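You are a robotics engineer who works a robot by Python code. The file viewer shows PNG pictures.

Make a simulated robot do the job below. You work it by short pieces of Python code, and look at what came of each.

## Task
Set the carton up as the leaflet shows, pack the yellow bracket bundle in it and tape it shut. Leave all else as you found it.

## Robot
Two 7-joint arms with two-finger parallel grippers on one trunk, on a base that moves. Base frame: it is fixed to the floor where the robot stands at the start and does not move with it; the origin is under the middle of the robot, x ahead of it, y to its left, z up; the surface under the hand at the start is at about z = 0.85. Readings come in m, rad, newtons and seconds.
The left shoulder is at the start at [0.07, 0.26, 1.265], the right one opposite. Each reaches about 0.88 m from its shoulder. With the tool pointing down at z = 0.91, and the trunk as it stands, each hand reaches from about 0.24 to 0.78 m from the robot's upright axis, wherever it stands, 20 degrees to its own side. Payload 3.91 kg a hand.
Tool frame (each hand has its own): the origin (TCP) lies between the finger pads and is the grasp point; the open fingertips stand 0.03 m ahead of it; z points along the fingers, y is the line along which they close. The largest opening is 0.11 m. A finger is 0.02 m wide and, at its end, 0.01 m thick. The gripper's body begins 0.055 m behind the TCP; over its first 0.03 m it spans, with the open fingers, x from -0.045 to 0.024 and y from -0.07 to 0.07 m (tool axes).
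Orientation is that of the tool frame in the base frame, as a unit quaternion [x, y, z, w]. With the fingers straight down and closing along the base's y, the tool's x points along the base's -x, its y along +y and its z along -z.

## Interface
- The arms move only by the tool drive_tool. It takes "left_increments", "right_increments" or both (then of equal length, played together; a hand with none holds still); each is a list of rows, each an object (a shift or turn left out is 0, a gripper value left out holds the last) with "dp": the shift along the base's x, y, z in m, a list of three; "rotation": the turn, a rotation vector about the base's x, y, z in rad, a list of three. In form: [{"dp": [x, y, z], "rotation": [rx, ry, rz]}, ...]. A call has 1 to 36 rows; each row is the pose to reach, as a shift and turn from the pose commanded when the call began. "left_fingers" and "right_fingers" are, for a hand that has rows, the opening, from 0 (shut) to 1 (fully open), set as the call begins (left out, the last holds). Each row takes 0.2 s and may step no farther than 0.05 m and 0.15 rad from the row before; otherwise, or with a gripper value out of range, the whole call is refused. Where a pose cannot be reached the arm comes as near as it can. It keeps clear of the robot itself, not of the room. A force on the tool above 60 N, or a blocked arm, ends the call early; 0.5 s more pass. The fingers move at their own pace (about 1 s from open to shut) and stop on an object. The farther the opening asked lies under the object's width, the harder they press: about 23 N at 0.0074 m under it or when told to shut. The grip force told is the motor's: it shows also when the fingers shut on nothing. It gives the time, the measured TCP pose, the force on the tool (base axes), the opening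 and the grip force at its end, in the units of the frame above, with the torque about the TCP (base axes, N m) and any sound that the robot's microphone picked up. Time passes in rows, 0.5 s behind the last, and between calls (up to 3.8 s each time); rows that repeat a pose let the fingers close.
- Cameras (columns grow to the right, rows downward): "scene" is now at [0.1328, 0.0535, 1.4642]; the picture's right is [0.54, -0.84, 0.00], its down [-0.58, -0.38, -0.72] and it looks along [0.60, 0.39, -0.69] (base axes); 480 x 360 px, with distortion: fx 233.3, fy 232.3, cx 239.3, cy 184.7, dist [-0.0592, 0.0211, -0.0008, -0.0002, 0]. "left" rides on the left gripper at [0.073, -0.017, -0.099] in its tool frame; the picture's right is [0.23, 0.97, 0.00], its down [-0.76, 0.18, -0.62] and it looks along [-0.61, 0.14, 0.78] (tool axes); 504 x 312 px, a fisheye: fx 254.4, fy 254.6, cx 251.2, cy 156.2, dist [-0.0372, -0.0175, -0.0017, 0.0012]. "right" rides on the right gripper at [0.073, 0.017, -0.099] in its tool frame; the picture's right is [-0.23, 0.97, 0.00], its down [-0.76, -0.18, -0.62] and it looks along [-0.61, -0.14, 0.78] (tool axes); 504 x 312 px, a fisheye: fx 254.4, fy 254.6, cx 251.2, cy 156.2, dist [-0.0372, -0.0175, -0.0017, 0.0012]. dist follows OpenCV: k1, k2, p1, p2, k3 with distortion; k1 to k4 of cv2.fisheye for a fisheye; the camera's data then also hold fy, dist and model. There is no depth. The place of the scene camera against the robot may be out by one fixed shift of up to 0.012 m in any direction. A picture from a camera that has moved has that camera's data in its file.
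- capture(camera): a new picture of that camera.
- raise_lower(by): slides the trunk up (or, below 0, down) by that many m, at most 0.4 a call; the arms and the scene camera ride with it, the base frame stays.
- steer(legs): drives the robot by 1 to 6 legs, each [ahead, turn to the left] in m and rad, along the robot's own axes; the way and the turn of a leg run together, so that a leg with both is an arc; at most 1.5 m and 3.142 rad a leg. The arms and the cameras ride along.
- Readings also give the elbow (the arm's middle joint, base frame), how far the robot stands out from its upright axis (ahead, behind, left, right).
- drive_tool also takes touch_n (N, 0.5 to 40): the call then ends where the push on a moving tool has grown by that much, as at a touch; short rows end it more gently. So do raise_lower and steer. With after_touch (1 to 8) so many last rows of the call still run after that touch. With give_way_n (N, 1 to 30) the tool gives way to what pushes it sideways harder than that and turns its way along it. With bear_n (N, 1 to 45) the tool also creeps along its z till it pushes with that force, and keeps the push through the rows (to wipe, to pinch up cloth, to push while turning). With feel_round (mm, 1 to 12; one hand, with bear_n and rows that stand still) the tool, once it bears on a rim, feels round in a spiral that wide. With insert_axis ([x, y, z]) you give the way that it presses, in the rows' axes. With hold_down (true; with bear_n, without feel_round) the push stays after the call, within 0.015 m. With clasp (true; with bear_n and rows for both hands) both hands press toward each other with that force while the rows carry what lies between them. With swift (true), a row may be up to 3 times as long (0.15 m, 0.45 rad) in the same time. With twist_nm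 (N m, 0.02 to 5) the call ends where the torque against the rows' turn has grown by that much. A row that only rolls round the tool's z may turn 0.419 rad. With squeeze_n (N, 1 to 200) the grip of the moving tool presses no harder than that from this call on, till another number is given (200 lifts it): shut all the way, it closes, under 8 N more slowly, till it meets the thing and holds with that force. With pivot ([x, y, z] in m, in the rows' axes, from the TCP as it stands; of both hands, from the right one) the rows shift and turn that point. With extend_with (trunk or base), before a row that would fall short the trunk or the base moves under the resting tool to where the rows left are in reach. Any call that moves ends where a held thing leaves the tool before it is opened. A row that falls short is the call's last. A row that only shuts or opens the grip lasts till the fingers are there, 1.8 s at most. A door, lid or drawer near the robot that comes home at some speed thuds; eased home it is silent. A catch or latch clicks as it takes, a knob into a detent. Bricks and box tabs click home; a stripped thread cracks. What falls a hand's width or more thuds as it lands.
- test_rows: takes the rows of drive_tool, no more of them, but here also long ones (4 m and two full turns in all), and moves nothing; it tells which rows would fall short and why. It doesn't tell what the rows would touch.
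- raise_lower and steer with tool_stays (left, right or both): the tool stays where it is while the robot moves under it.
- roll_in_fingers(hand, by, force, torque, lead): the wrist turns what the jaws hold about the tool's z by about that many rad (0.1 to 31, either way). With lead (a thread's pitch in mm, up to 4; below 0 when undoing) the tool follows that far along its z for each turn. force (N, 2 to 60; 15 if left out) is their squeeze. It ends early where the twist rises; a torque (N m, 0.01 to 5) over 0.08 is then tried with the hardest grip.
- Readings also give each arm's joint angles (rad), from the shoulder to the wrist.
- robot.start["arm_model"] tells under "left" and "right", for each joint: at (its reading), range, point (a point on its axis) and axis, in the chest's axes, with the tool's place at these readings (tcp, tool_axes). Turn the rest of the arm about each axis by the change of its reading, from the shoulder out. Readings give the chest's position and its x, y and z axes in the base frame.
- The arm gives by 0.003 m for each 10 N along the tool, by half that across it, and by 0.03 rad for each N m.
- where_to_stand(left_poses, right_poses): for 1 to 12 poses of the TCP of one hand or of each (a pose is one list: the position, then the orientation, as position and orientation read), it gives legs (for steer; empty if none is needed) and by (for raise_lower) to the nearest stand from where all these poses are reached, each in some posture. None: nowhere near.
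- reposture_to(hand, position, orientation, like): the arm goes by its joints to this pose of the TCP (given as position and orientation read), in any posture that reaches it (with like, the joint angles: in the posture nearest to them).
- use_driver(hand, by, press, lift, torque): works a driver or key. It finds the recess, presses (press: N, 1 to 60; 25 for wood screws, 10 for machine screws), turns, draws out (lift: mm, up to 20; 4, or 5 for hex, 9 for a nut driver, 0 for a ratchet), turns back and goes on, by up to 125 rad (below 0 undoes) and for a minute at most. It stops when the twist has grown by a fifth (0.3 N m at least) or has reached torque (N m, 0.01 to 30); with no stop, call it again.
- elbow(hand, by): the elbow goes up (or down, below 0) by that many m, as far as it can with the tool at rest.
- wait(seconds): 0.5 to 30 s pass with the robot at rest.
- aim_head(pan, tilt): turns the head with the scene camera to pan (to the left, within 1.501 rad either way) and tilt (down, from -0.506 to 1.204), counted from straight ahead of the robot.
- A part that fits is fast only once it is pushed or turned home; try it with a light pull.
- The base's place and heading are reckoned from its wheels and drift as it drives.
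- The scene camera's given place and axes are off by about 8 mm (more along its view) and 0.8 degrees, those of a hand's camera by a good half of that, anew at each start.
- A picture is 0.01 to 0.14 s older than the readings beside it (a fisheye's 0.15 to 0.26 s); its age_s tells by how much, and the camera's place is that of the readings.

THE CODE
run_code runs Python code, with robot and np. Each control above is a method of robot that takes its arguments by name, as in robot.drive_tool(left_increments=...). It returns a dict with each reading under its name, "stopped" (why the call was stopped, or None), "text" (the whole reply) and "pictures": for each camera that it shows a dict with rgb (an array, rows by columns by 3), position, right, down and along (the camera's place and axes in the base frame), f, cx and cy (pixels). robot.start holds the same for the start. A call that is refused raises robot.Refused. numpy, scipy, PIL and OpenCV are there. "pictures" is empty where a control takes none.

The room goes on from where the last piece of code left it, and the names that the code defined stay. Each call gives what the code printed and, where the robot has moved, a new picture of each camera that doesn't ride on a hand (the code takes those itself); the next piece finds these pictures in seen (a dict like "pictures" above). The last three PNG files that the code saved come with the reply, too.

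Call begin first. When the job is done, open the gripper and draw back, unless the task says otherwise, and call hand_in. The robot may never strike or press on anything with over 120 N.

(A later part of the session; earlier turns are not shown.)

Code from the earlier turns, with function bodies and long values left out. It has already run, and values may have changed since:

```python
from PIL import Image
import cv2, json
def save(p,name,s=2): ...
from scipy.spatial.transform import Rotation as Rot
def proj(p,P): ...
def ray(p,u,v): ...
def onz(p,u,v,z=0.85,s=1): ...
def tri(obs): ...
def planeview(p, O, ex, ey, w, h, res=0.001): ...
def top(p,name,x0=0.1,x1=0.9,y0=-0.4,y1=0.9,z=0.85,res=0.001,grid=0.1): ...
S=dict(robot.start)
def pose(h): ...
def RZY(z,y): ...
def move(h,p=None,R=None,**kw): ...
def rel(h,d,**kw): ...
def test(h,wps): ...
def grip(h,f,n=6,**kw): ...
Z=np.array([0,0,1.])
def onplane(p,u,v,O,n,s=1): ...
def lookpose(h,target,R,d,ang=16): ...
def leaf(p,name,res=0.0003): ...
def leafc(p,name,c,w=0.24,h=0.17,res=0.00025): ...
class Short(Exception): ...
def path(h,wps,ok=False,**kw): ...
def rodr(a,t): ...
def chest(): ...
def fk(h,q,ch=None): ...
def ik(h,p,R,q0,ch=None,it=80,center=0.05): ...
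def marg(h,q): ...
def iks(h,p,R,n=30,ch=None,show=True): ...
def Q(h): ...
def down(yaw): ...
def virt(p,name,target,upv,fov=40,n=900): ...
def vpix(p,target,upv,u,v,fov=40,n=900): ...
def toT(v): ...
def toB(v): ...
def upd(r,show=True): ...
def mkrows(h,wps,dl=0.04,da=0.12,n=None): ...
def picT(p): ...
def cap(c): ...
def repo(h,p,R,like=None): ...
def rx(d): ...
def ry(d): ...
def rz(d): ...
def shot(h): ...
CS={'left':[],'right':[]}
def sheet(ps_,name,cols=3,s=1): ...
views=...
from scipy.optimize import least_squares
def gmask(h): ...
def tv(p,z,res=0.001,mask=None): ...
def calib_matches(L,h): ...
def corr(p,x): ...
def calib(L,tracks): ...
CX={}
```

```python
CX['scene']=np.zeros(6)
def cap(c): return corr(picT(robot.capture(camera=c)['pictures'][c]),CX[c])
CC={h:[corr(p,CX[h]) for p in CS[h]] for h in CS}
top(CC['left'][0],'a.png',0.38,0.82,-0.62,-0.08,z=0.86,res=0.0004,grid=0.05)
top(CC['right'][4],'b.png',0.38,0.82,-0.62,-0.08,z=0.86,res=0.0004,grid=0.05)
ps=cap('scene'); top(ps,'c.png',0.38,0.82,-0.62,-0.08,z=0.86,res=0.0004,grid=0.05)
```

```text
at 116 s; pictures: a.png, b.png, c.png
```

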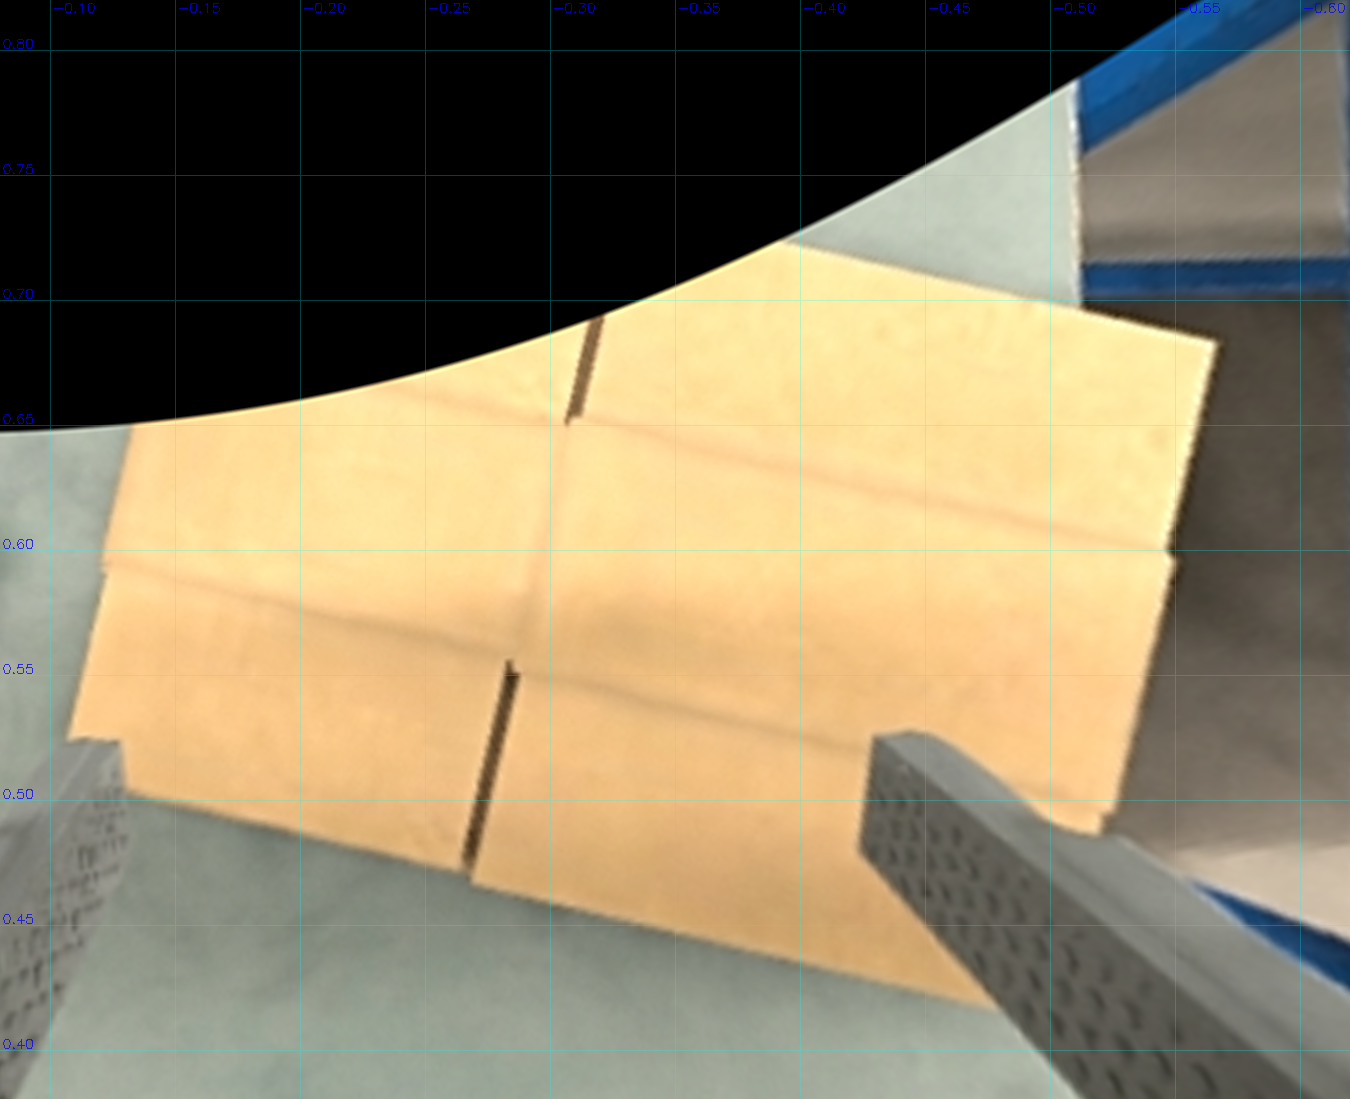

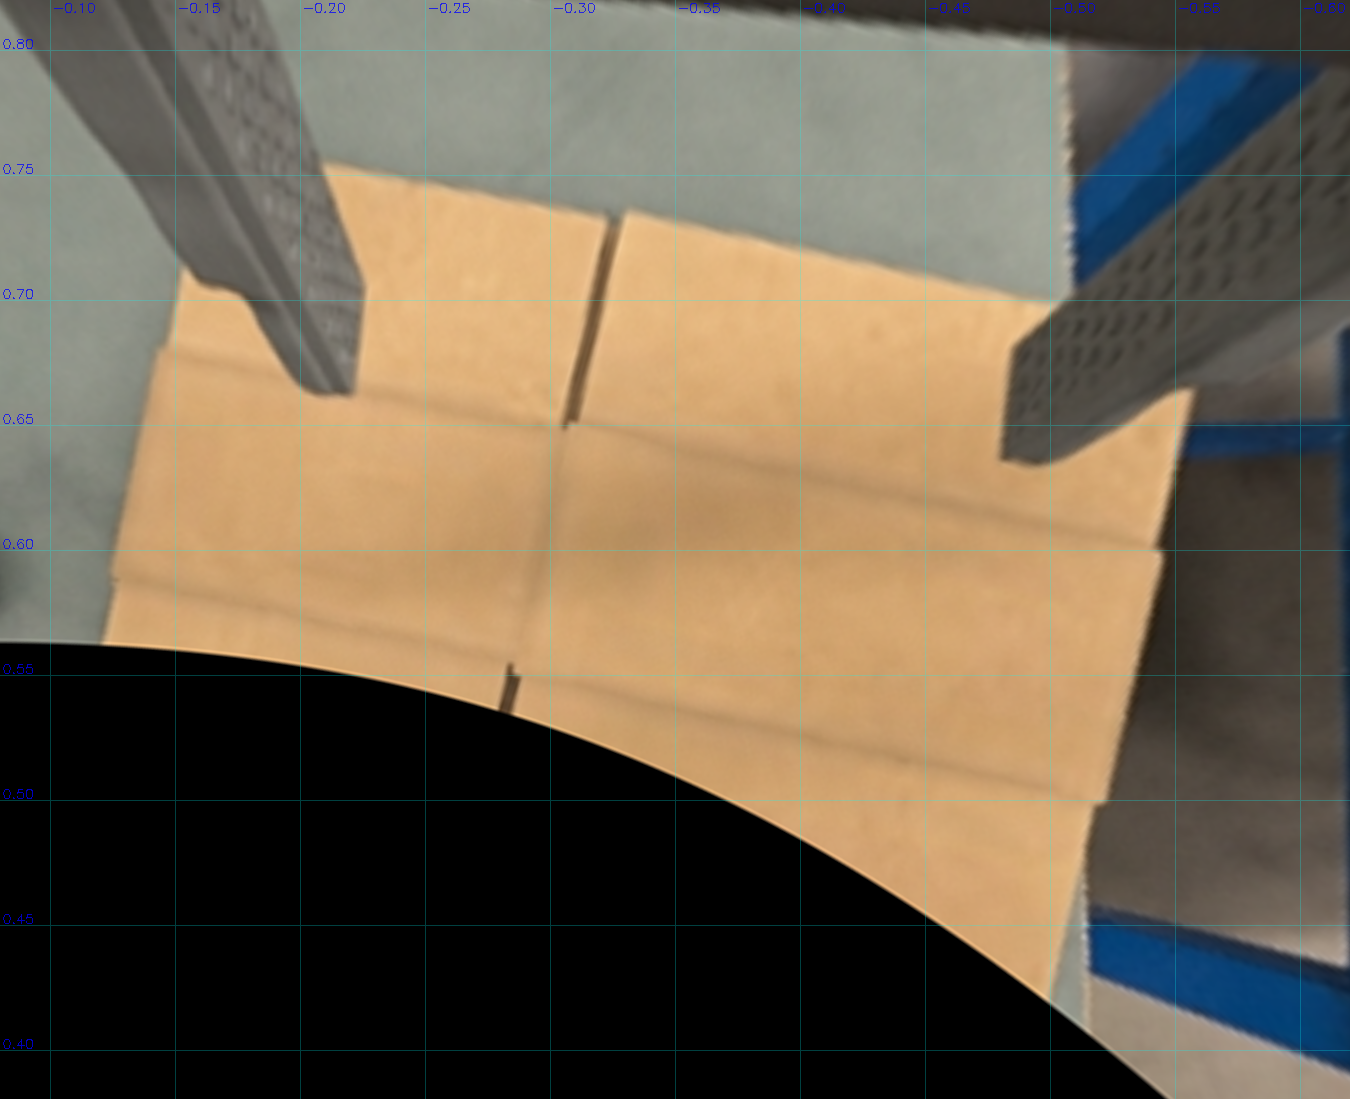

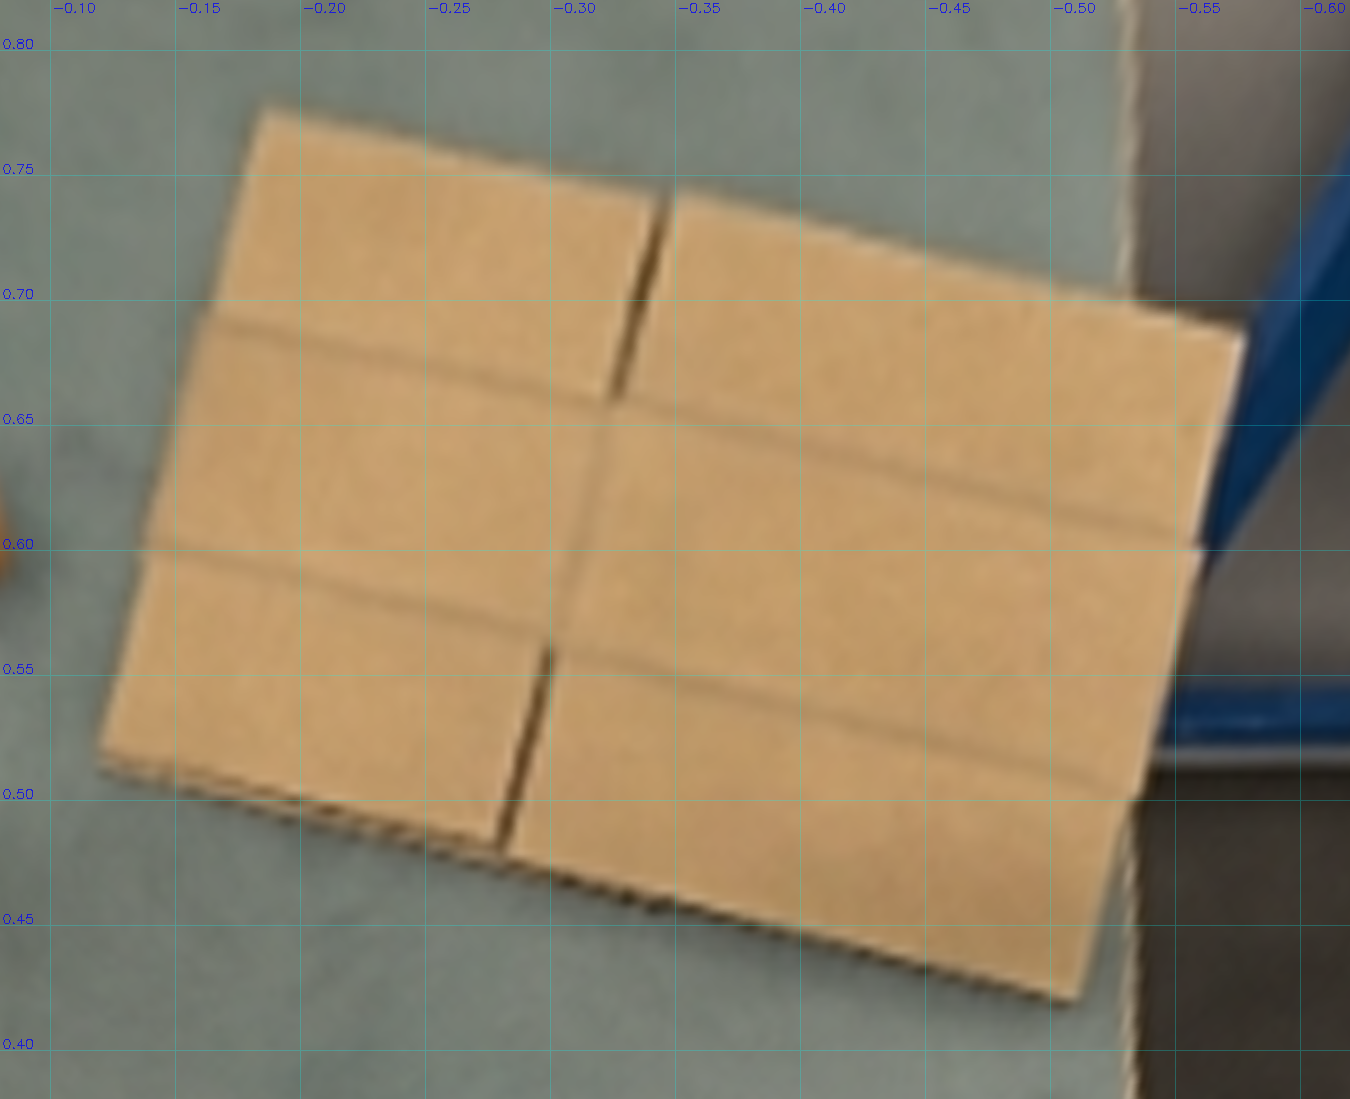

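```python
def tp(u,v,z=0.86,x1=0.82,y1=-0.08,res=0.0004): return np.array([x1-v*res,y1-u*res,z])
pairs=[((567,424),(612,404)),((510,662),(548,648)),((468,877),(503,852)),((1216,342),(1248,332)),((1170,552),(1204,548)),((615,215),(664,194)),((107,570),(143,546)),((162,348),(207,315))]
SP=[(tp(*a),proj(ps,tp(*b))) for a,b in pairs]
def fsc(x): 
    q=corr(ps,x); return np.r_[np.concatenate([proj(q,P)-uv for P,uv in SP])/0.7,x[:3]/0.008,x[3:]/0.012]
rs=least_squares(fsc,np.zeros(6),x_scale=0.01); CX['scene']=rs.x; print(rs.x,np.round(rs.fun,1))
def both(wl,wr,fl=None,fr=None,dl=0.04,da=0.12,hold=0,show=True,ok=False,**kw):
    n=[]
    cur={h:pose(h) for h in('left','right')}
    for a,b in zip(wl,wr):
        k=1
        for h,(p,R) in(('left',a),('right',b)):
            pp,Rp=cur[h]; p=pp if p is None else np.array(p,float); R=Rp if R is None else R
            k=max(k,int(np.ceil(max(np.linalg.norm(p-pp)/dl,(R*Rp.inv()).magnitude()/da)))); cur[h]=(p,R)
        n.append(k)
    rl=mkrows('left',wl,n=n); rr=mkrows('right',wr,n=n)
    a={'left_increments':rl+[rl[-1]]*hold,'right_increments':rr+[rr[-1]]*hold}
    if fl is not None: a['left_fingers']=fl
    if fr is not None: a['right_fingers']=fr
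    if kw.pop('dry',False):
        print(robot.test_rows(left_increments=rl,right_increments=rr)['text']); return
    r=upd(robot.drive_tool(**a,**kw),show)
    if not ok and ('out of reach' in r['text'] or (r['stopped'] and 'touch_n' not in kw)): raise Short(r['text'] if not show else r['stopped'])
    return r
def tcp(tip,R): return np.array(tip,float)-R.apply([0,0,0.03])
def tip(h): p,R=pose(h); return p+R.apply([0,0,0.03])
s_=np.array([-0.21,-0.978,0]); t_=np.array([0.978,-0.21,0])
A=np.array([0.635,-0.134,0.85])
R=down(78)
path('left',[([0.6,-0.1,1.05],R),(tcp(A-0.022*s_+0.03*Z,R),R)],f=0.55)
r=rel('left',[0,0,-0.04],touch_n=3,dl=0.005); print(tip('left'))
save(cap('left'),'a.png')
```

```text
[-0.0082  0.0019 -0.0071 -0.0056 -0.0091 -0.0127] [-0.7  0.1 -0.2 -0.8 -0.3  0.7  1.2  0.1  0.2 -0.7 -0.7  0.2  0.5 -0.3 -0.4  0.8 -1.   0.2 -0.9 -0.5 -0.8 -1.1]
t=119.6 stop=None
 l p=[ 0.6401 -0.1134  0.9105] F=[0.  0.1 0.5] T=[-0.01 -0.03  0.02] op=0.0604 gf=0.1
 r p=[ 0.4507 -0.6008  1.1502] F=[ 0.2 -0.4 -0.5] T=[-0.02  0.01  0.01] op=0.1100 gf=0.1
t=120.8 stop=None
 l p=[ 0.638  -0.114   0.8932] F=[ 0.  -0.4  1. ] T=[ 0.02 -0.04  0.02] op=0.0604 gf=0.0
 r p=[ 0.4509 -0.6008  1.1501] F=[ 0.1 -0.7 -0.2] T=[ 0.01 -0.01  0.03] op=0.1100 gf=0.1
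  > left hand out of reach, approached as far as the arm can: row 5 (row 5: joint 3 at its end (1 is at the shoulder); short by 0.006 m and 0.0 rad)
Traceback (most recent call last):
  File "code22", line 32, in <module>
    r=rel('left',[0,0,-0.04],touch_n=3,dl=0.005); print(tip('left'))
  File "code3", line 36, in rel
    def rel(h,d,**kw): return move(h,pose(h)[0]+np.array(d),None,**kw)
                              ~~~~^^^^^^^^^^^^^^^^^^^^^^^^^^^^^^^^^^^^
  File "code3", line 35, in move
    def move(h,p=None,R=None,**kw): return path(h,[(p,R)],**kw)
                                           ~~~~^^^^^^^^^^^^^^^^
  File "code9", line 6, in path
    if not ok and ('out of reach' in r['text'] or (r['stopped'] and 'touch_n' not in kw)): raise Short(r['stopped'])
                                                                                           ^^^^^^^^^^^^^^^^^^^^^^^^^
Short: None
at 121 s; pictures: scene
```

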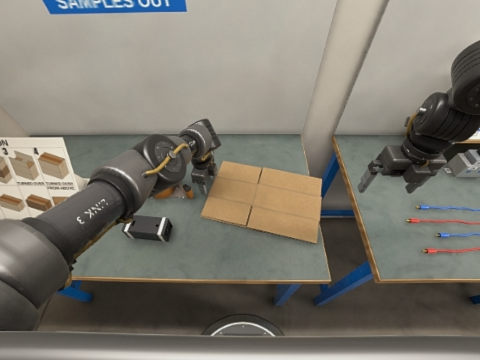

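```python
print(Q('left'))
rel('left',[0,0,0.06],show=False)
move('right',[0.5,-0.6,1.08],show=False)
upd(robot.raise_lower(by=-0.15,tool_stays='both')); print(Q('left'),Q('right'),S['chest position'])
R=down(78)
move('left',tcp(A-0.022*s_+0.015*Z,R),R)
r=rel('left',[0,0,-0.025],touch_n=3,dl=0.003); print(tip('left'),Q('left'))
save(cap('left'),'a.png')
```

```text
[ 1.223 -0.175 -2.559  0.316 -0.798  0.66   0.733]
t=126.2 stop=None
 l p=[ 0.6382 -0.1141  0.9522] F=[ 0.2 -0.3 -0.9] T=[ 0.01 -0.    0.03] op=0.0604 gf=0.1
 r p=[ 0.5009 -0.5994  1.0822] F=[ 0.4  0.4 -0.3] T=[ 0.02  0.01 -0.04] op=0.1100 gf=0.3
[ 1.688  0.091 -2.093  1.007 -1.189  0.368  0.74 ] [ 2.093  0.77  -2.08   1.887 -1.333  0.309 -0.499] [-0.0042 -0.2627  1.256 ]
t=127.0 stop=None
 l p=[ 0.6392 -0.1124  0.8945] F=[ 0.1 -0.5 -0.4] T=[ 0.01 -0.03  0.02] op=0.0604 gf=0.1
 r p=[ 0.5007 -0.5993  1.0818] F=[0.2 0.6 0.2] T=[-0.01  0.03 -0.01] op=0.1100 gf=0.0
t=129.1 stop=stopped in row 8 (left hand): the force on the tool changed by as much as was asked; the commanded pose now lies on the row's line, as far along as the tool got
 l p=[ 0.6385 -0.1121  0.88  ] F=[-0.2 -1.1  0.7] T=[-0.07 -0.1  -0.01] op=0.0607 gf=0.3
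 r p=[ 0.4992 -0.5993  1.0792] F=[ 0.5 -0.4 -0.6] T=[0.01 0.02 0.01] op=0.1100 gf=0.0
  > stopped in row 8 (left hand): the force on the tool changed by as much as was asked; the commanded pose now lies on the row's line, as far along as the tool got
[ 0.6384 -0.1122  0.85  ] [ 1.55   0.052 -2.133  0.876 -1.105  0.335  0.693]
at 129 s; pictures: scene, a.png
```

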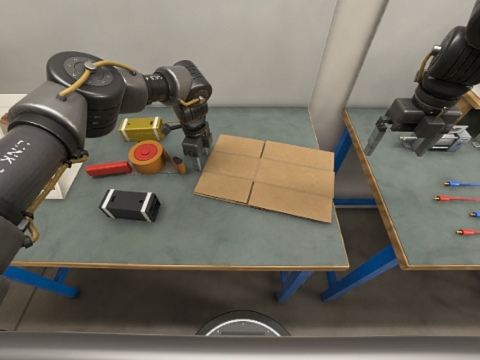

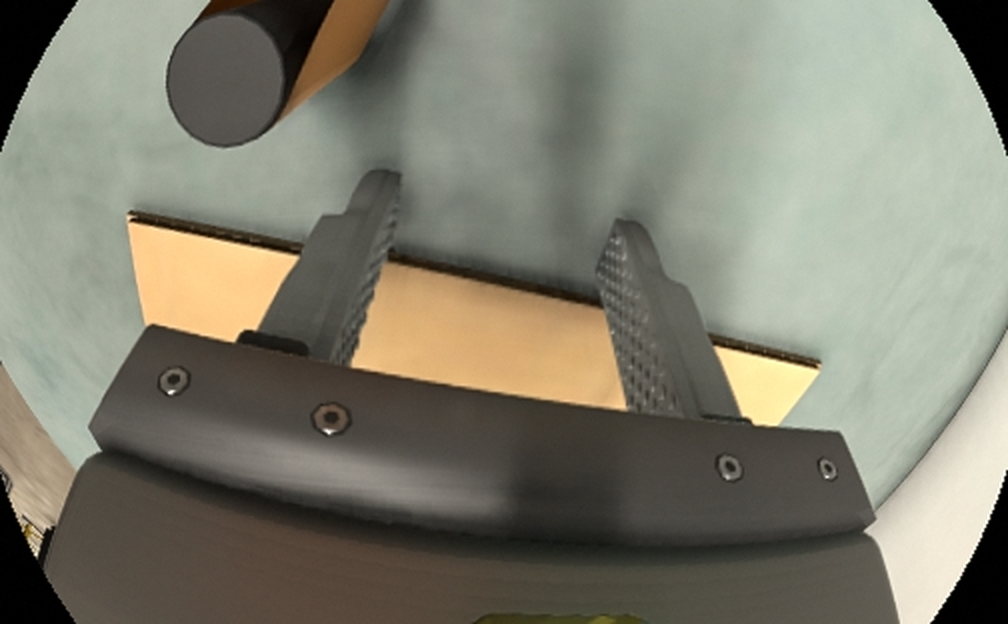

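```python
R=down(78)
move('left',tcp(A-0.022*s_+0.0015*Z,R),R,show=False)
move('left',tcp(A+0.05*s_+0.0015*Z,R),R,dl=0.006)
print(Q('left'))
move('left',tcp(A+0.035*s_+0.01*Z,R),R,dl=0.01,hold=2)
pl=cap('left'); save(pl,'a.png')
ps=cap('scene'); top(ps,'b.png',0.35,0.82,-0.7,-0.08,z=0.86,res=0.0005,grid=0.05)
```

```text
t=133.3 stop=None
 l p=[ 0.6235 -0.184   0.8816] F=[1.3 0.6 0.5] T=[-0.01  0.01  0.  ] op=0.0605 gf=0.1
 r p=[ 0.4993 -0.5994  1.0792] F=[-0.3 -0.1  0.2] T=[ 0.    0.01 -0.04] op=0.1100 gf=0.0
[ 1.536 -0.073 -2.091  0.848 -1.14   0.302  0.775]
t=134.2 stop=None
 l p=[ 0.6285 -0.1678  0.8884] F=[-0.1  0.1  0.4] T=[0.02 0.02 0.  ] op=0.0605 gf=0.1
 r p=[ 0.4993 -0.5993  1.0792] F=[ 0.4  0.2 -0.6] T=[-0.    0.02  0.  ] op=0.1100 gf=0.0
at 134 s; pictures: scene, a.png, b.png
```

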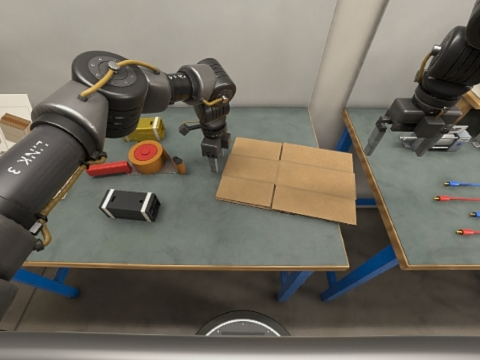

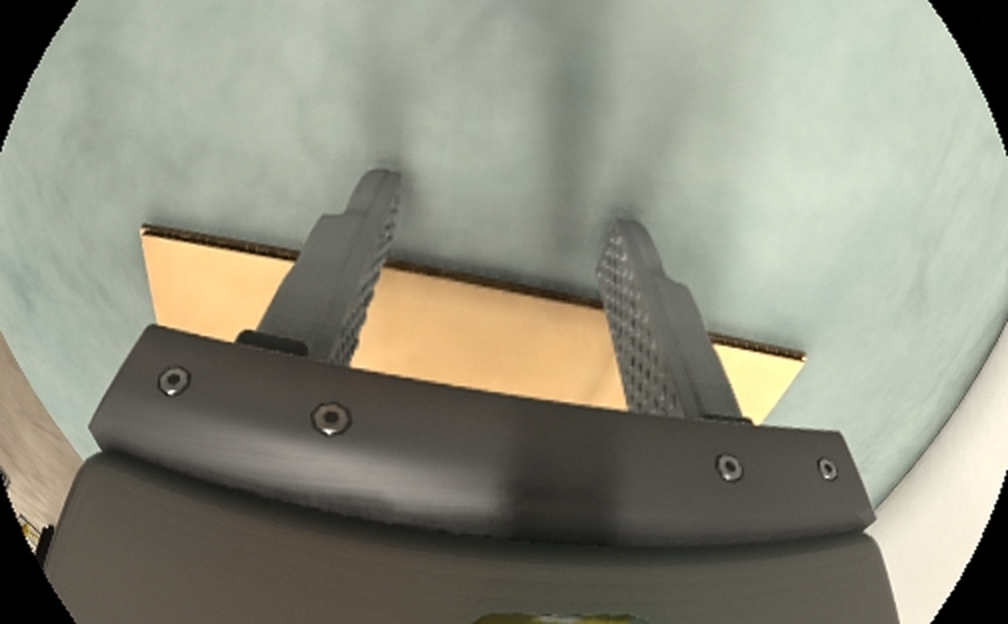

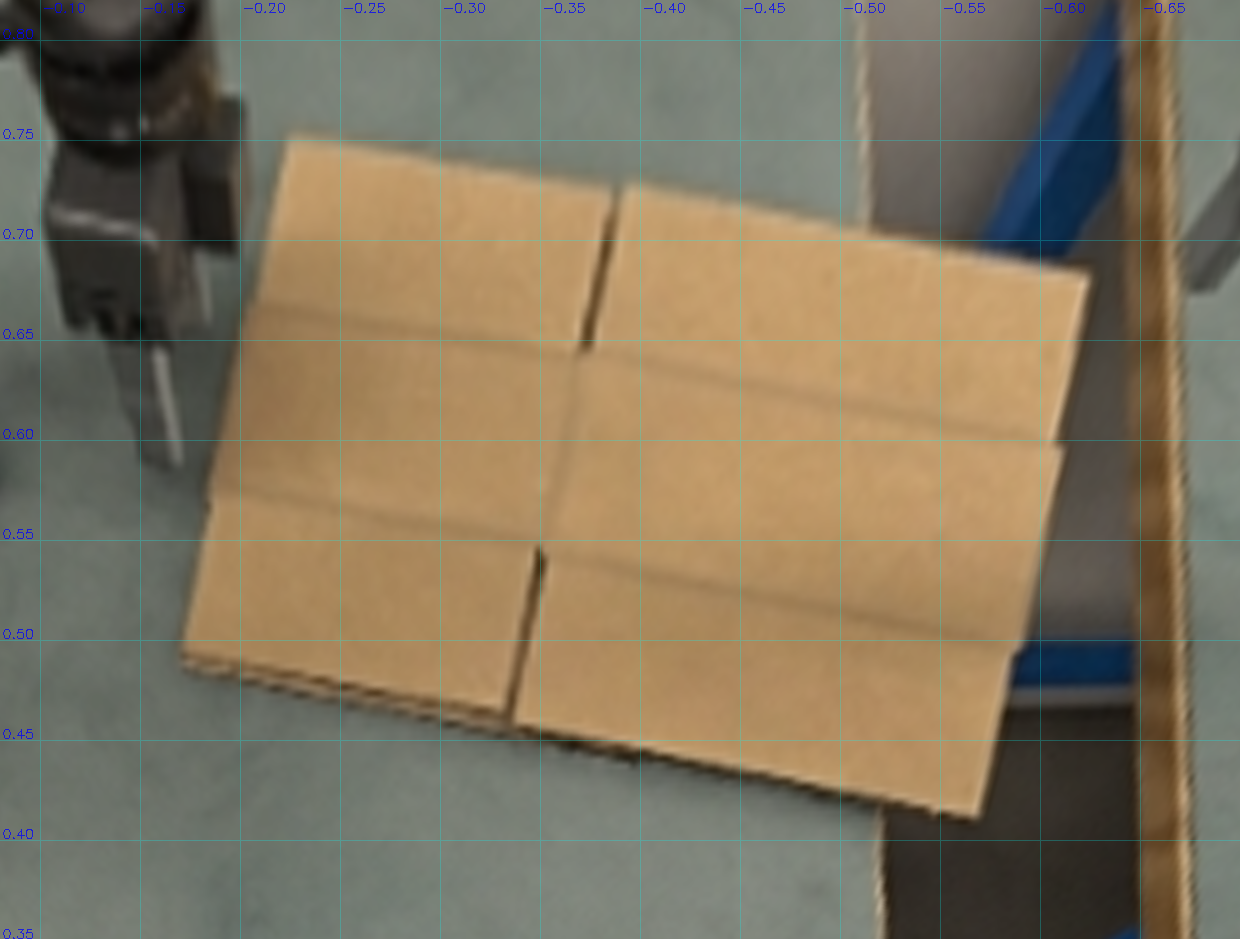

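```python
s_=np.array([-0.178,-0.984,0]); t_=np.array([0.984,-0.178,0])
A=np.array([0.618,-0.195,0.85]); Cc=np.array([0.545,-0.599,0.86])
def sd(d): return np.sin(np.radians(d))
def cd(d): return np.cos(np.radians(d))
RL=RZY(s_*sd(28)-Z*cd(28),t_); RR=RZY(-Z,-t_)
move('left',tcp(A-0.012*s_+0.02*Z,RL),RL,show=False)
r=rel('left',[0,0,-0.022],touch_n=3,dl=0.003); print(tip('left'),Q('left'))
path('right',[(tcp(Cc+0.025*s_+0.1*Z,RR),RR),(tcp(Cc+0.025*s_-0.02*Z,RR),RR)],f=0.55,hold=2)
save(cap('right'),'a.png'); save(cap('left'),'b.png'); print(Q('right'))
```

```text
t=137.8 stop=stopped in row 8 (left hand): the force on the tool changed by as much as was asked; the commanded pose now lies on the row's line, as far along as the tool got
 l p=[ 0.6222 -0.1705  0.8801] F=[-0.9 -0.5  0.5] T=[0.04 0.02 0.02] op=0.0607 gf=0.2
 r p=[ 0.4992 -0.5991  1.0792] F=[ 0.5  0.1 -0.1] T=[ 0.01 -0.03 -0.02] op=0.1100 gf=0.0
  > stopped in row 8 (left hand): the force on the tool changed by as much as was asked; the commanded pose now lies on the row's line, as far along as the tool got
[ 0.6198 -0.1845  0.8536] [ 1.436  0.211 -1.861  0.944 -0.942  0.478  0.656]
t=142.0 stop=None
 l p=[ 0.622  -0.1705  0.8802] F=[ 0.   0.  -0.4] T=[ 0.01 -0.03  0.01] op=0.0607 gf=0.0
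 r p=[ 0.5395 -0.6245  0.871 ] F=[ 0.9  0.8 -0.3] T=[0.02 0.02 0.01] op=0.0610 gf=0.0
[ 1.588  0.717 -2.077  1.517 -1.08   0.042  0.998]
at 142 s; pictures: scene, a.png, b.png
```

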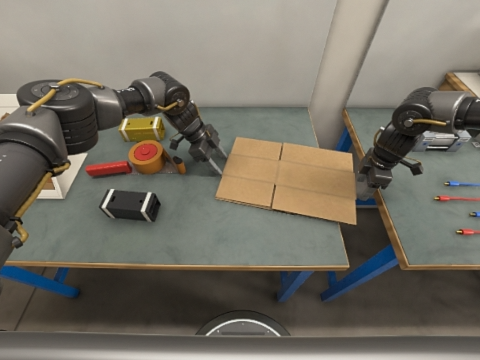

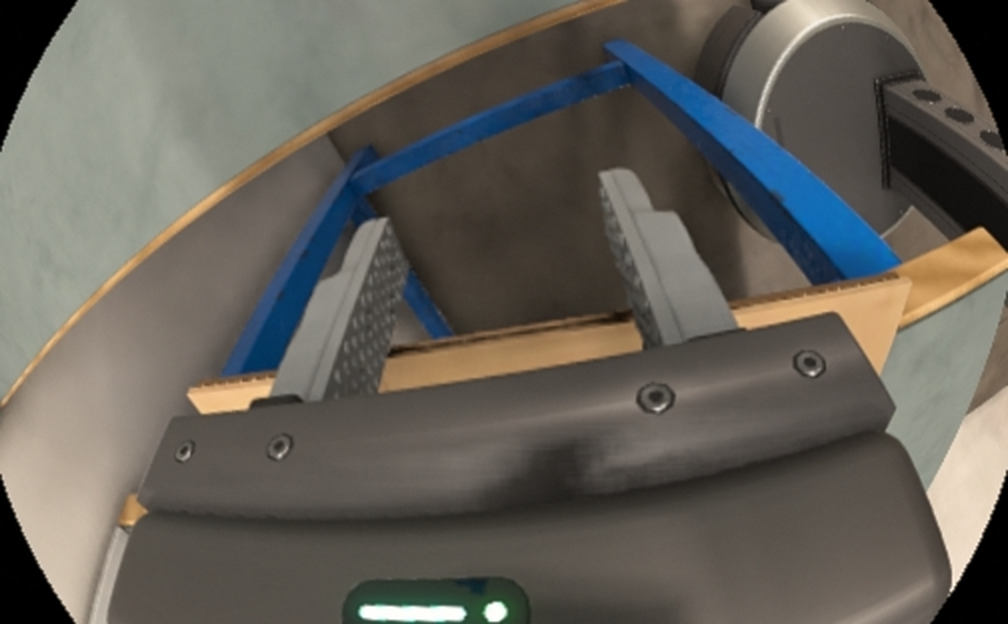

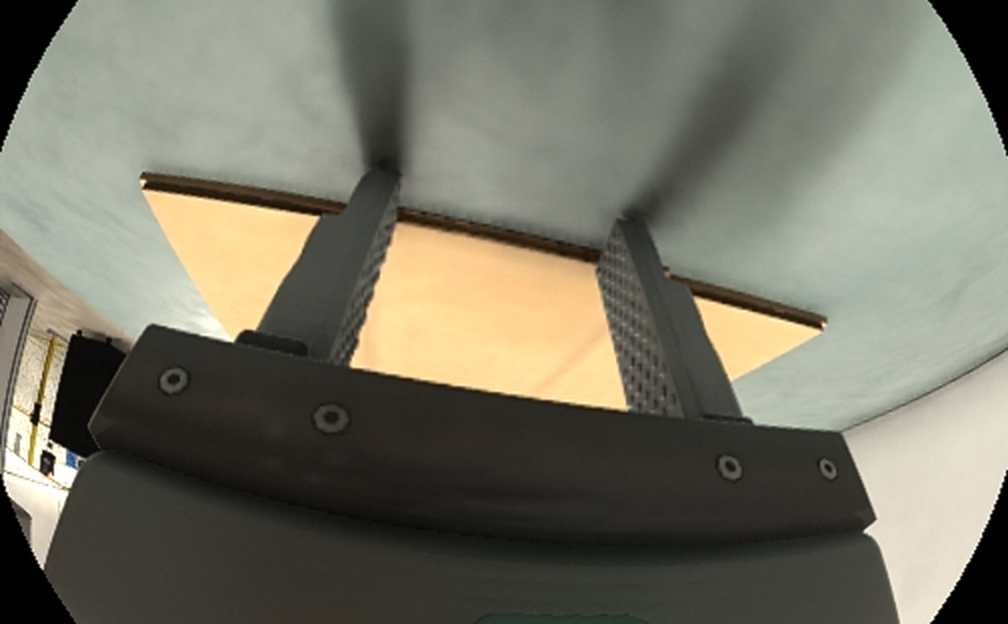

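```python
def F(h): return np.array(S[h+'_contact_force'])
def still(h='right',n=4,show=True,**kw): return upd(robot.drive_tool(**{h+'_increments':[{'dp':[0,0,0]}]*n},**kw),show)
r=rel('right',-0.035*s_,touch_n=6,dl=0.003)
still()
print((tip('right')-tip('left'))@s_)
save(cap('left'),'b.png')
```

```text
t=144.8 stop=stopped in row 11 (right hand): the force on the tool changed by as much as was asked; the commanded pose now lies on the row's line, as far along as the tool got
 l p=[ 0.6223 -0.1682  0.8831] F=[-0.2  1.3  1.5] T=[ 0.02  0.09 -0.04] op=0.0606 gf=0.7
 r p=[ 0.5455 -0.5976  0.8718] F=[0.  0.3 0.5] T=[-0.02 -0.   -0.01] op=0.0610 gf=0.0
  > stopped in row 11 (right hand): the force on the tool changed by as much as was asked; the commanded pose now lies on the row's line, as far along as the tool got
t=146.4 stop=None
 l p=[ 0.6223 -0.1685  0.8831] F=[-0.3  1.   2.1] T=[ 0.04  0.04 -0.06] op=0.0607 gf=0.0
 r p=[ 0.5436 -0.6     0.8693] F=[-0.6  0.6  1.1] T=[ 0.01 -0.02  0.  ] op=0.0610 gf=0.1
0.42466325884813805
at 146 s; pictures: scene, b.png
```

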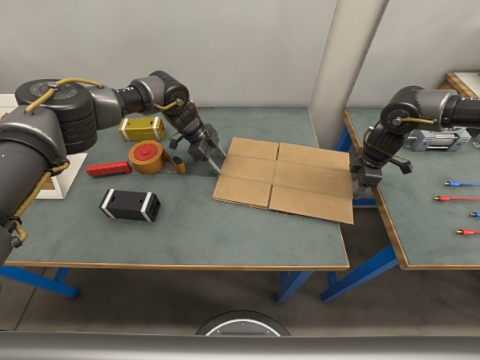

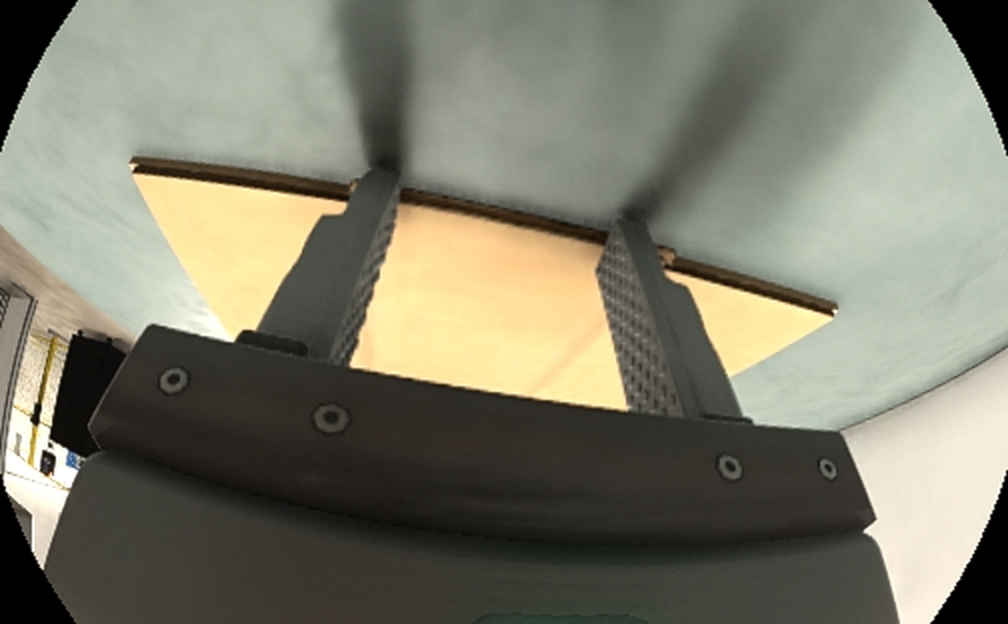

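```python
def brief(tag=''):
    print(tag,'L',tip('left'),np.round(F('left'),1),'R',tip('right'),np.round(F('right'),1),'d=%.4f'%np.linalg.norm(tip('right')-tip('left')))
def rel2(dl_,dr_,n=2,hold=3,**kw):
    rl=[{'dp':toB(np.array(dl_)*min(1,(i+1)/n)).tolist()} for i in range(n+hold)]
    rr=[{'dp':toB(np.array(dr_)*min(1,(i+1)/n)).tolist()} for i in range(n+hold)]
    r=upd(robot.drive_tool(left_increments=rl,right_increments=rr,**kw),False)
    if r['stopped'] or 'out of reach' in r['text']: print(r['text']); raise Short()
    return r
O3=np.zeros(3)
rel2(-0.006*s_,0.002*s_); brief()
rel2([0,0,-0.0033],O3); brief()
for i in range(12):
    rel2(O3,-0.0015*s_); brief()
    if abs(F('right')@s_)>7: break
save(cap('left'),'b.png')
```

```text
L [ 0.6224 -0.1782  0.8551] [ 0.1  0.2 -0.1] R [ 0.5449 -0.6005  0.8408] [ 0.2 -0.4  0.2] d=0.4295
 L [ 0.6217 -0.1766  0.8547] [ 1.1 -0.   5.2] R [ 0.5448 -0.6004  0.8406] [-0.2  0.8 -0.7] d=0.4310
 L [ 0.6218 -0.1766  0.8547] [0.3 0.5 4.6] R [ 0.5454 -0.601   0.8405] [-0.6  0.3 -0.1] d=0.4315
 L [ 0.6218 -0.1766  0.8547] [-0.3  1.2  4.7] R [ 0.5459 -0.5986  0.8402] [-0.5  0.9  0.1] d=0.4290
 L [ 0.6218 -0.1765  0.8547] [0.2 1.4 4.6] R [ 0.5451 -0.597   0.8405] [ 0.2 -1.2 -0.2] d=0.4277
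 L [ 0.6218 -0.1765  0.8547] [-0.1  1.2  4.1] R [ 0.5456 -0.5958  0.8407] [ 0.3 -0.7  0.1] d=0.4263
 L [ 0.6218 -0.1765  0.8547] [0.2 1.6 3.7] R [ 0.5452 -0.5949  0.8396] [-1.6 -2.4  1.2] d=0.4256
 L [ 0.6215 -0.176   0.8547] [0.2 2.1 4.8] R [ 0.5467 -0.5943  0.8417] [ 0.2 -4.6  1.2] d=0.4251
 L [ 0.62   -0.1768  0.8548] [0.6 3.1 4.6] R [ 0.5473 -0.5924  0.8406] [ 0.2 -6.5 -0.1] d=0.4221
 L [ 0.6199 -0.1763  0.8548] [0.5 4.4 4.6] R [ 0.5482 -0.5918  0.8409] [ 0.9 -7.2  0.5] d=0.4219
 L [ 0.6214 -0.1731  0.8543] [-0.3  5.6  5.1] R [ 0.5453 -0.5907  0.8403] [ 1.  -9.1  0.9] d=0.4247
at 159 s; pictures: scene, b.png
```

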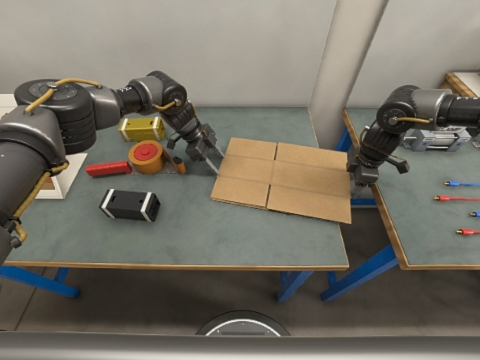

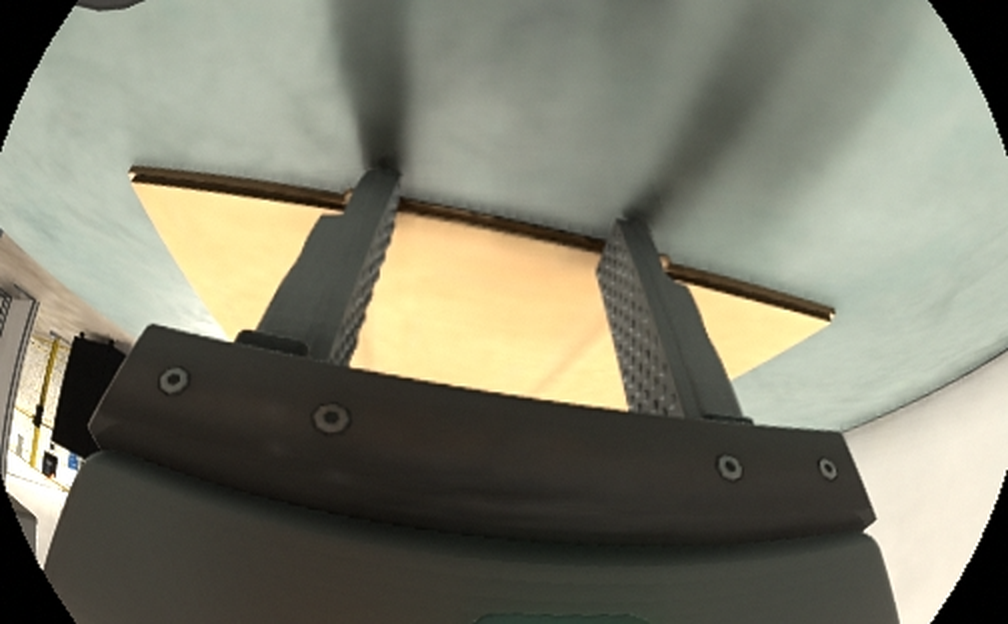

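```python
al=2.5
def arc(to,step=2.5,fmax=22,n=2):
    global al
    while abs(al-to)>1e-6:
        a2=al+np.clip(to-al,-step,step)
        d=0.166*((cd(a2)-cd(al))*s_+(sd(a2)-sd(al))*Z)
        rel2(O3,d,n=n); al=a2; brief('%.1f'%al)
        if np.linalg.norm(F('right'))>fmax: break
def zoom(p,name,P,half=0.25,n=1000):
    D=np.linalg.norm(np.array(P)-p['position']); virt(p,name,P,Z,fov=2*np.degrees(np.arctan(half/D)),n=n)
arc(12.5)
ps=cap('scene'); zoom(ps,'a.png',[0.55,-0.39,0.88])
```

```text
5.0 L [ 0.6214 -0.1728  0.8542] [0.3 6.3 5.4] R [ 0.5457 -0.5912  0.8461] [-0.9 -8.1 -0.5] d=0.4253
7.5 L [ 0.6202 -0.1733  0.8548] [0.5 7.8 5.8] R [ 0.5463 -0.5903  0.8527] [ -0.7 -10.1  -0.7] d=0.4235
10.0 L [ 0.6203 -0.1727  0.8549] [0.1 7.4 4.6] R [ 0.5465 -0.59    0.8615] [ -0.8 -11.5  -0.3] d=0.4238
12.5 L [ 0.6212 -0.1714  0.8553] [-0.6  8.2  4.5] R [ 0.5472 -0.5895  0.8682] [ -0.5 -10.3   0.6] d=0.4248
at 163 s; pictures: scene, a.png
```

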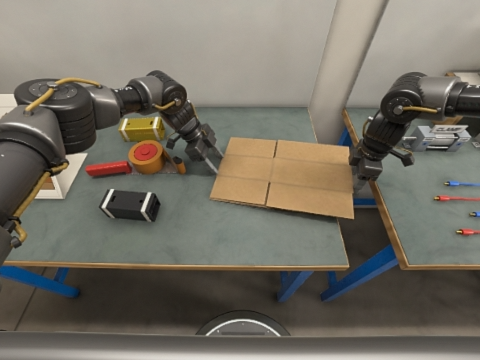

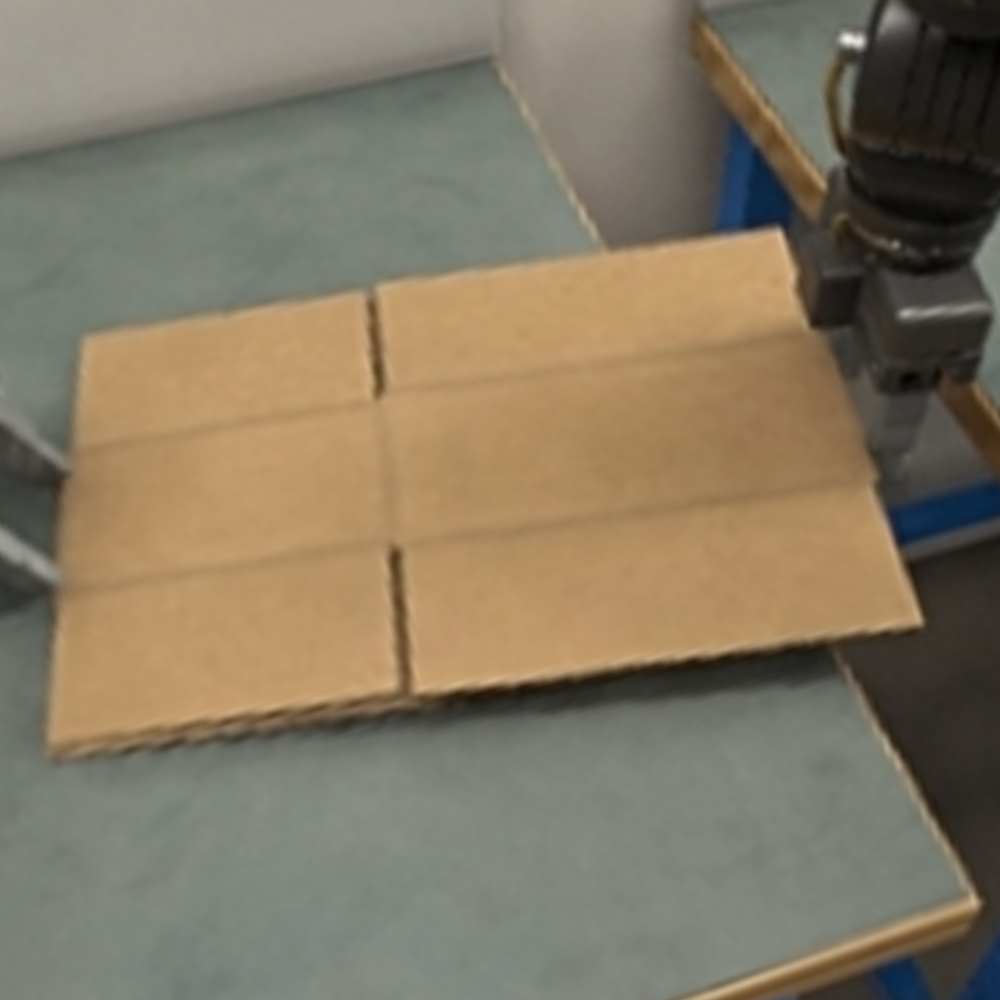

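```python
rel2([0,0,-0.001],O3); brief()
for i in range(10):
    rel2(O3,-0.002*s_); brief()
    if abs(F('right')@s_)>23: break
ps=cap('scene'); zoom(ps,'a.png',[0.55,-0.39,0.88]); save(cap('left'),'b.png')
```

```text
L [ 0.6212 -0.1713  0.8552] [-0.1  9.6  7.4] R [ 0.547  -0.5893  0.8683] [-0.4 -9.2  0.5] d=0.4248
 L [ 0.6212 -0.1712  0.8553] [-0.9 10.   6.2] R [ 0.548  -0.5872  0.8687] [ -0.9 -12.4   0.6] d=0.4226
 L [ 0.6222 -0.1703  0.8553] [ 0.5 12.9  6.7] R [ 0.5463 -0.586   0.8681] [  0.3 -16.1  -0.5] d=0.4228
 L [ 0.6214 -0.1696  0.8543] [-0.  14.7  6.4] R [ 0.5474 -0.586   0.8689] [ -1.5 -17.6   0.3] d=0.4232
 L [ 0.6214 -0.1689  0.8545] [ 1.8 15.6  7.8] R [ 0.547  -0.585   0.8683] [ -1.3 -19.4   1.3] d=0.4229
 L [ 0.6223 -0.1697  0.8556] [ 0.5 16.7  7.8] R [ 0.5458 -0.5829  0.8684] [ -1.3 -20.6   1.7] d=0.4204
 L [ 0.622  -0.1674  0.8547] [ 1.2 19.4  8.3] R [ 0.5484 -0.5824  0.8679] [ -1.5 -21.3   1.6] d=0.4217
 L [ 0.622  -0.1671  0.8565] [ 2.  21.2  8.6] R [ 0.5482 -0.5809  0.8689] [ -1.7 -23.5   0.8] d=0.4205
at 172 s; pictures: scene, a.png, b.png
```

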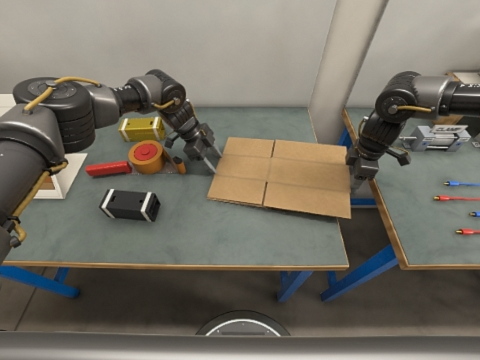

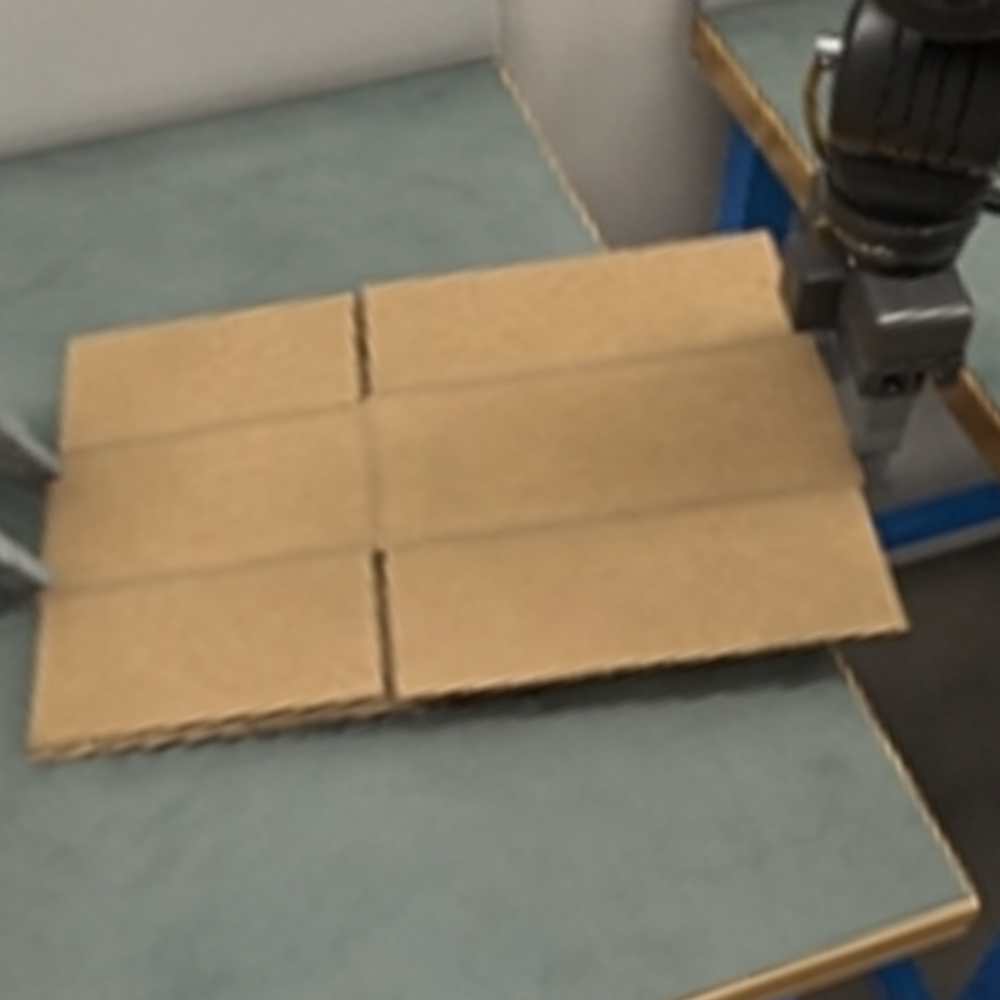

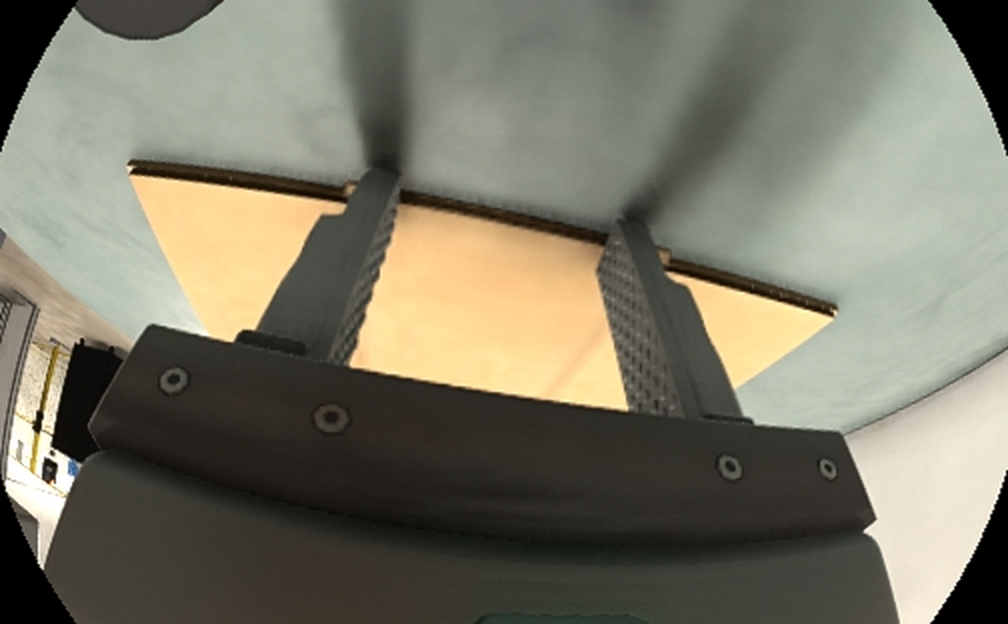

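```python
rel2(O3,0.012*s_,n=4); brief()
rel2(O3,[0,0,-0.028],n=5); brief()
rel2(O3,0.018*s_,n=4); brief()
rel2(-0.01*s_+0.02*Z,0.008*s_+0.03*Z,n=3); brief()
rel('right',[0,0,0.12],show=False)
ps=cap('scene'); top(ps,'b.png',0.35,0.82,-0.7,-0.08,z=0.86,res=0.0005,grid=0.05)
for sg in(1,-1):
    z=t_*cd(35)-Z*sd(35); R=RZY(z,sg*Z); print(sg,R.as_matrix()[:,0]); iks('right',[0.42,-0.45,0.9],R,n=20)
print(Q('right'))
```

```text
L [ 0.6206 -0.1711  0.8561] [ 1.2 11.3  9.5] R [ 0.5467 -0.5841  0.8697] [-0.  -8.  -0.8] d=0.4198
 L [ 0.6206 -0.1706  0.8556] [-0.5 10.9  8.2] R [ 0.5456 -0.5862  0.8398] [  1.1 -10.7  -0.4] d=0.4225
 L [ 0.6196 -0.1744  0.8562] [0.6 3.5 8.3] R [ 0.544  -0.599   0.8419] [-0.4 -0.1  0.5] d=0.4315
 L [ 0.6234 -0.1667  0.8718] [0.8 0.8 0. ] R [ 0.544  -0.6078  0.8716] [ 0.1  0.4 -0.8] d=0.4482
1 [0.178 0.984 0.   ]
[-0.22 -0.27 -0.46  2.33  1.15 -0.82  0.6 ] marg 0.14 elbow [ 0.02 -0.41  0.9 ]
[ 0.6   0.62 -1.27  2.33 -0.74 -1.88 -2.53] marg 0.12 elbow [ 0.26 -0.72  0.99]
-1 [-0.178 -0.984  0.   ]
[-0.22 -0.27 -0.45  2.33  1.15 -0.81 -2.54] marg 0.13 elbow [ 0.01 -0.41  0.9 ]
[ 0.58  0.62 -1.25  2.33 -0.76 -1.88  0.61] marg 0.13 elbow [ 0.26 -0.72  0.99]
[ 1.895  0.731 -2.037  1.672 -1.302  0.215  1.105]
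at 179 s; pictures: scene, b.png
```

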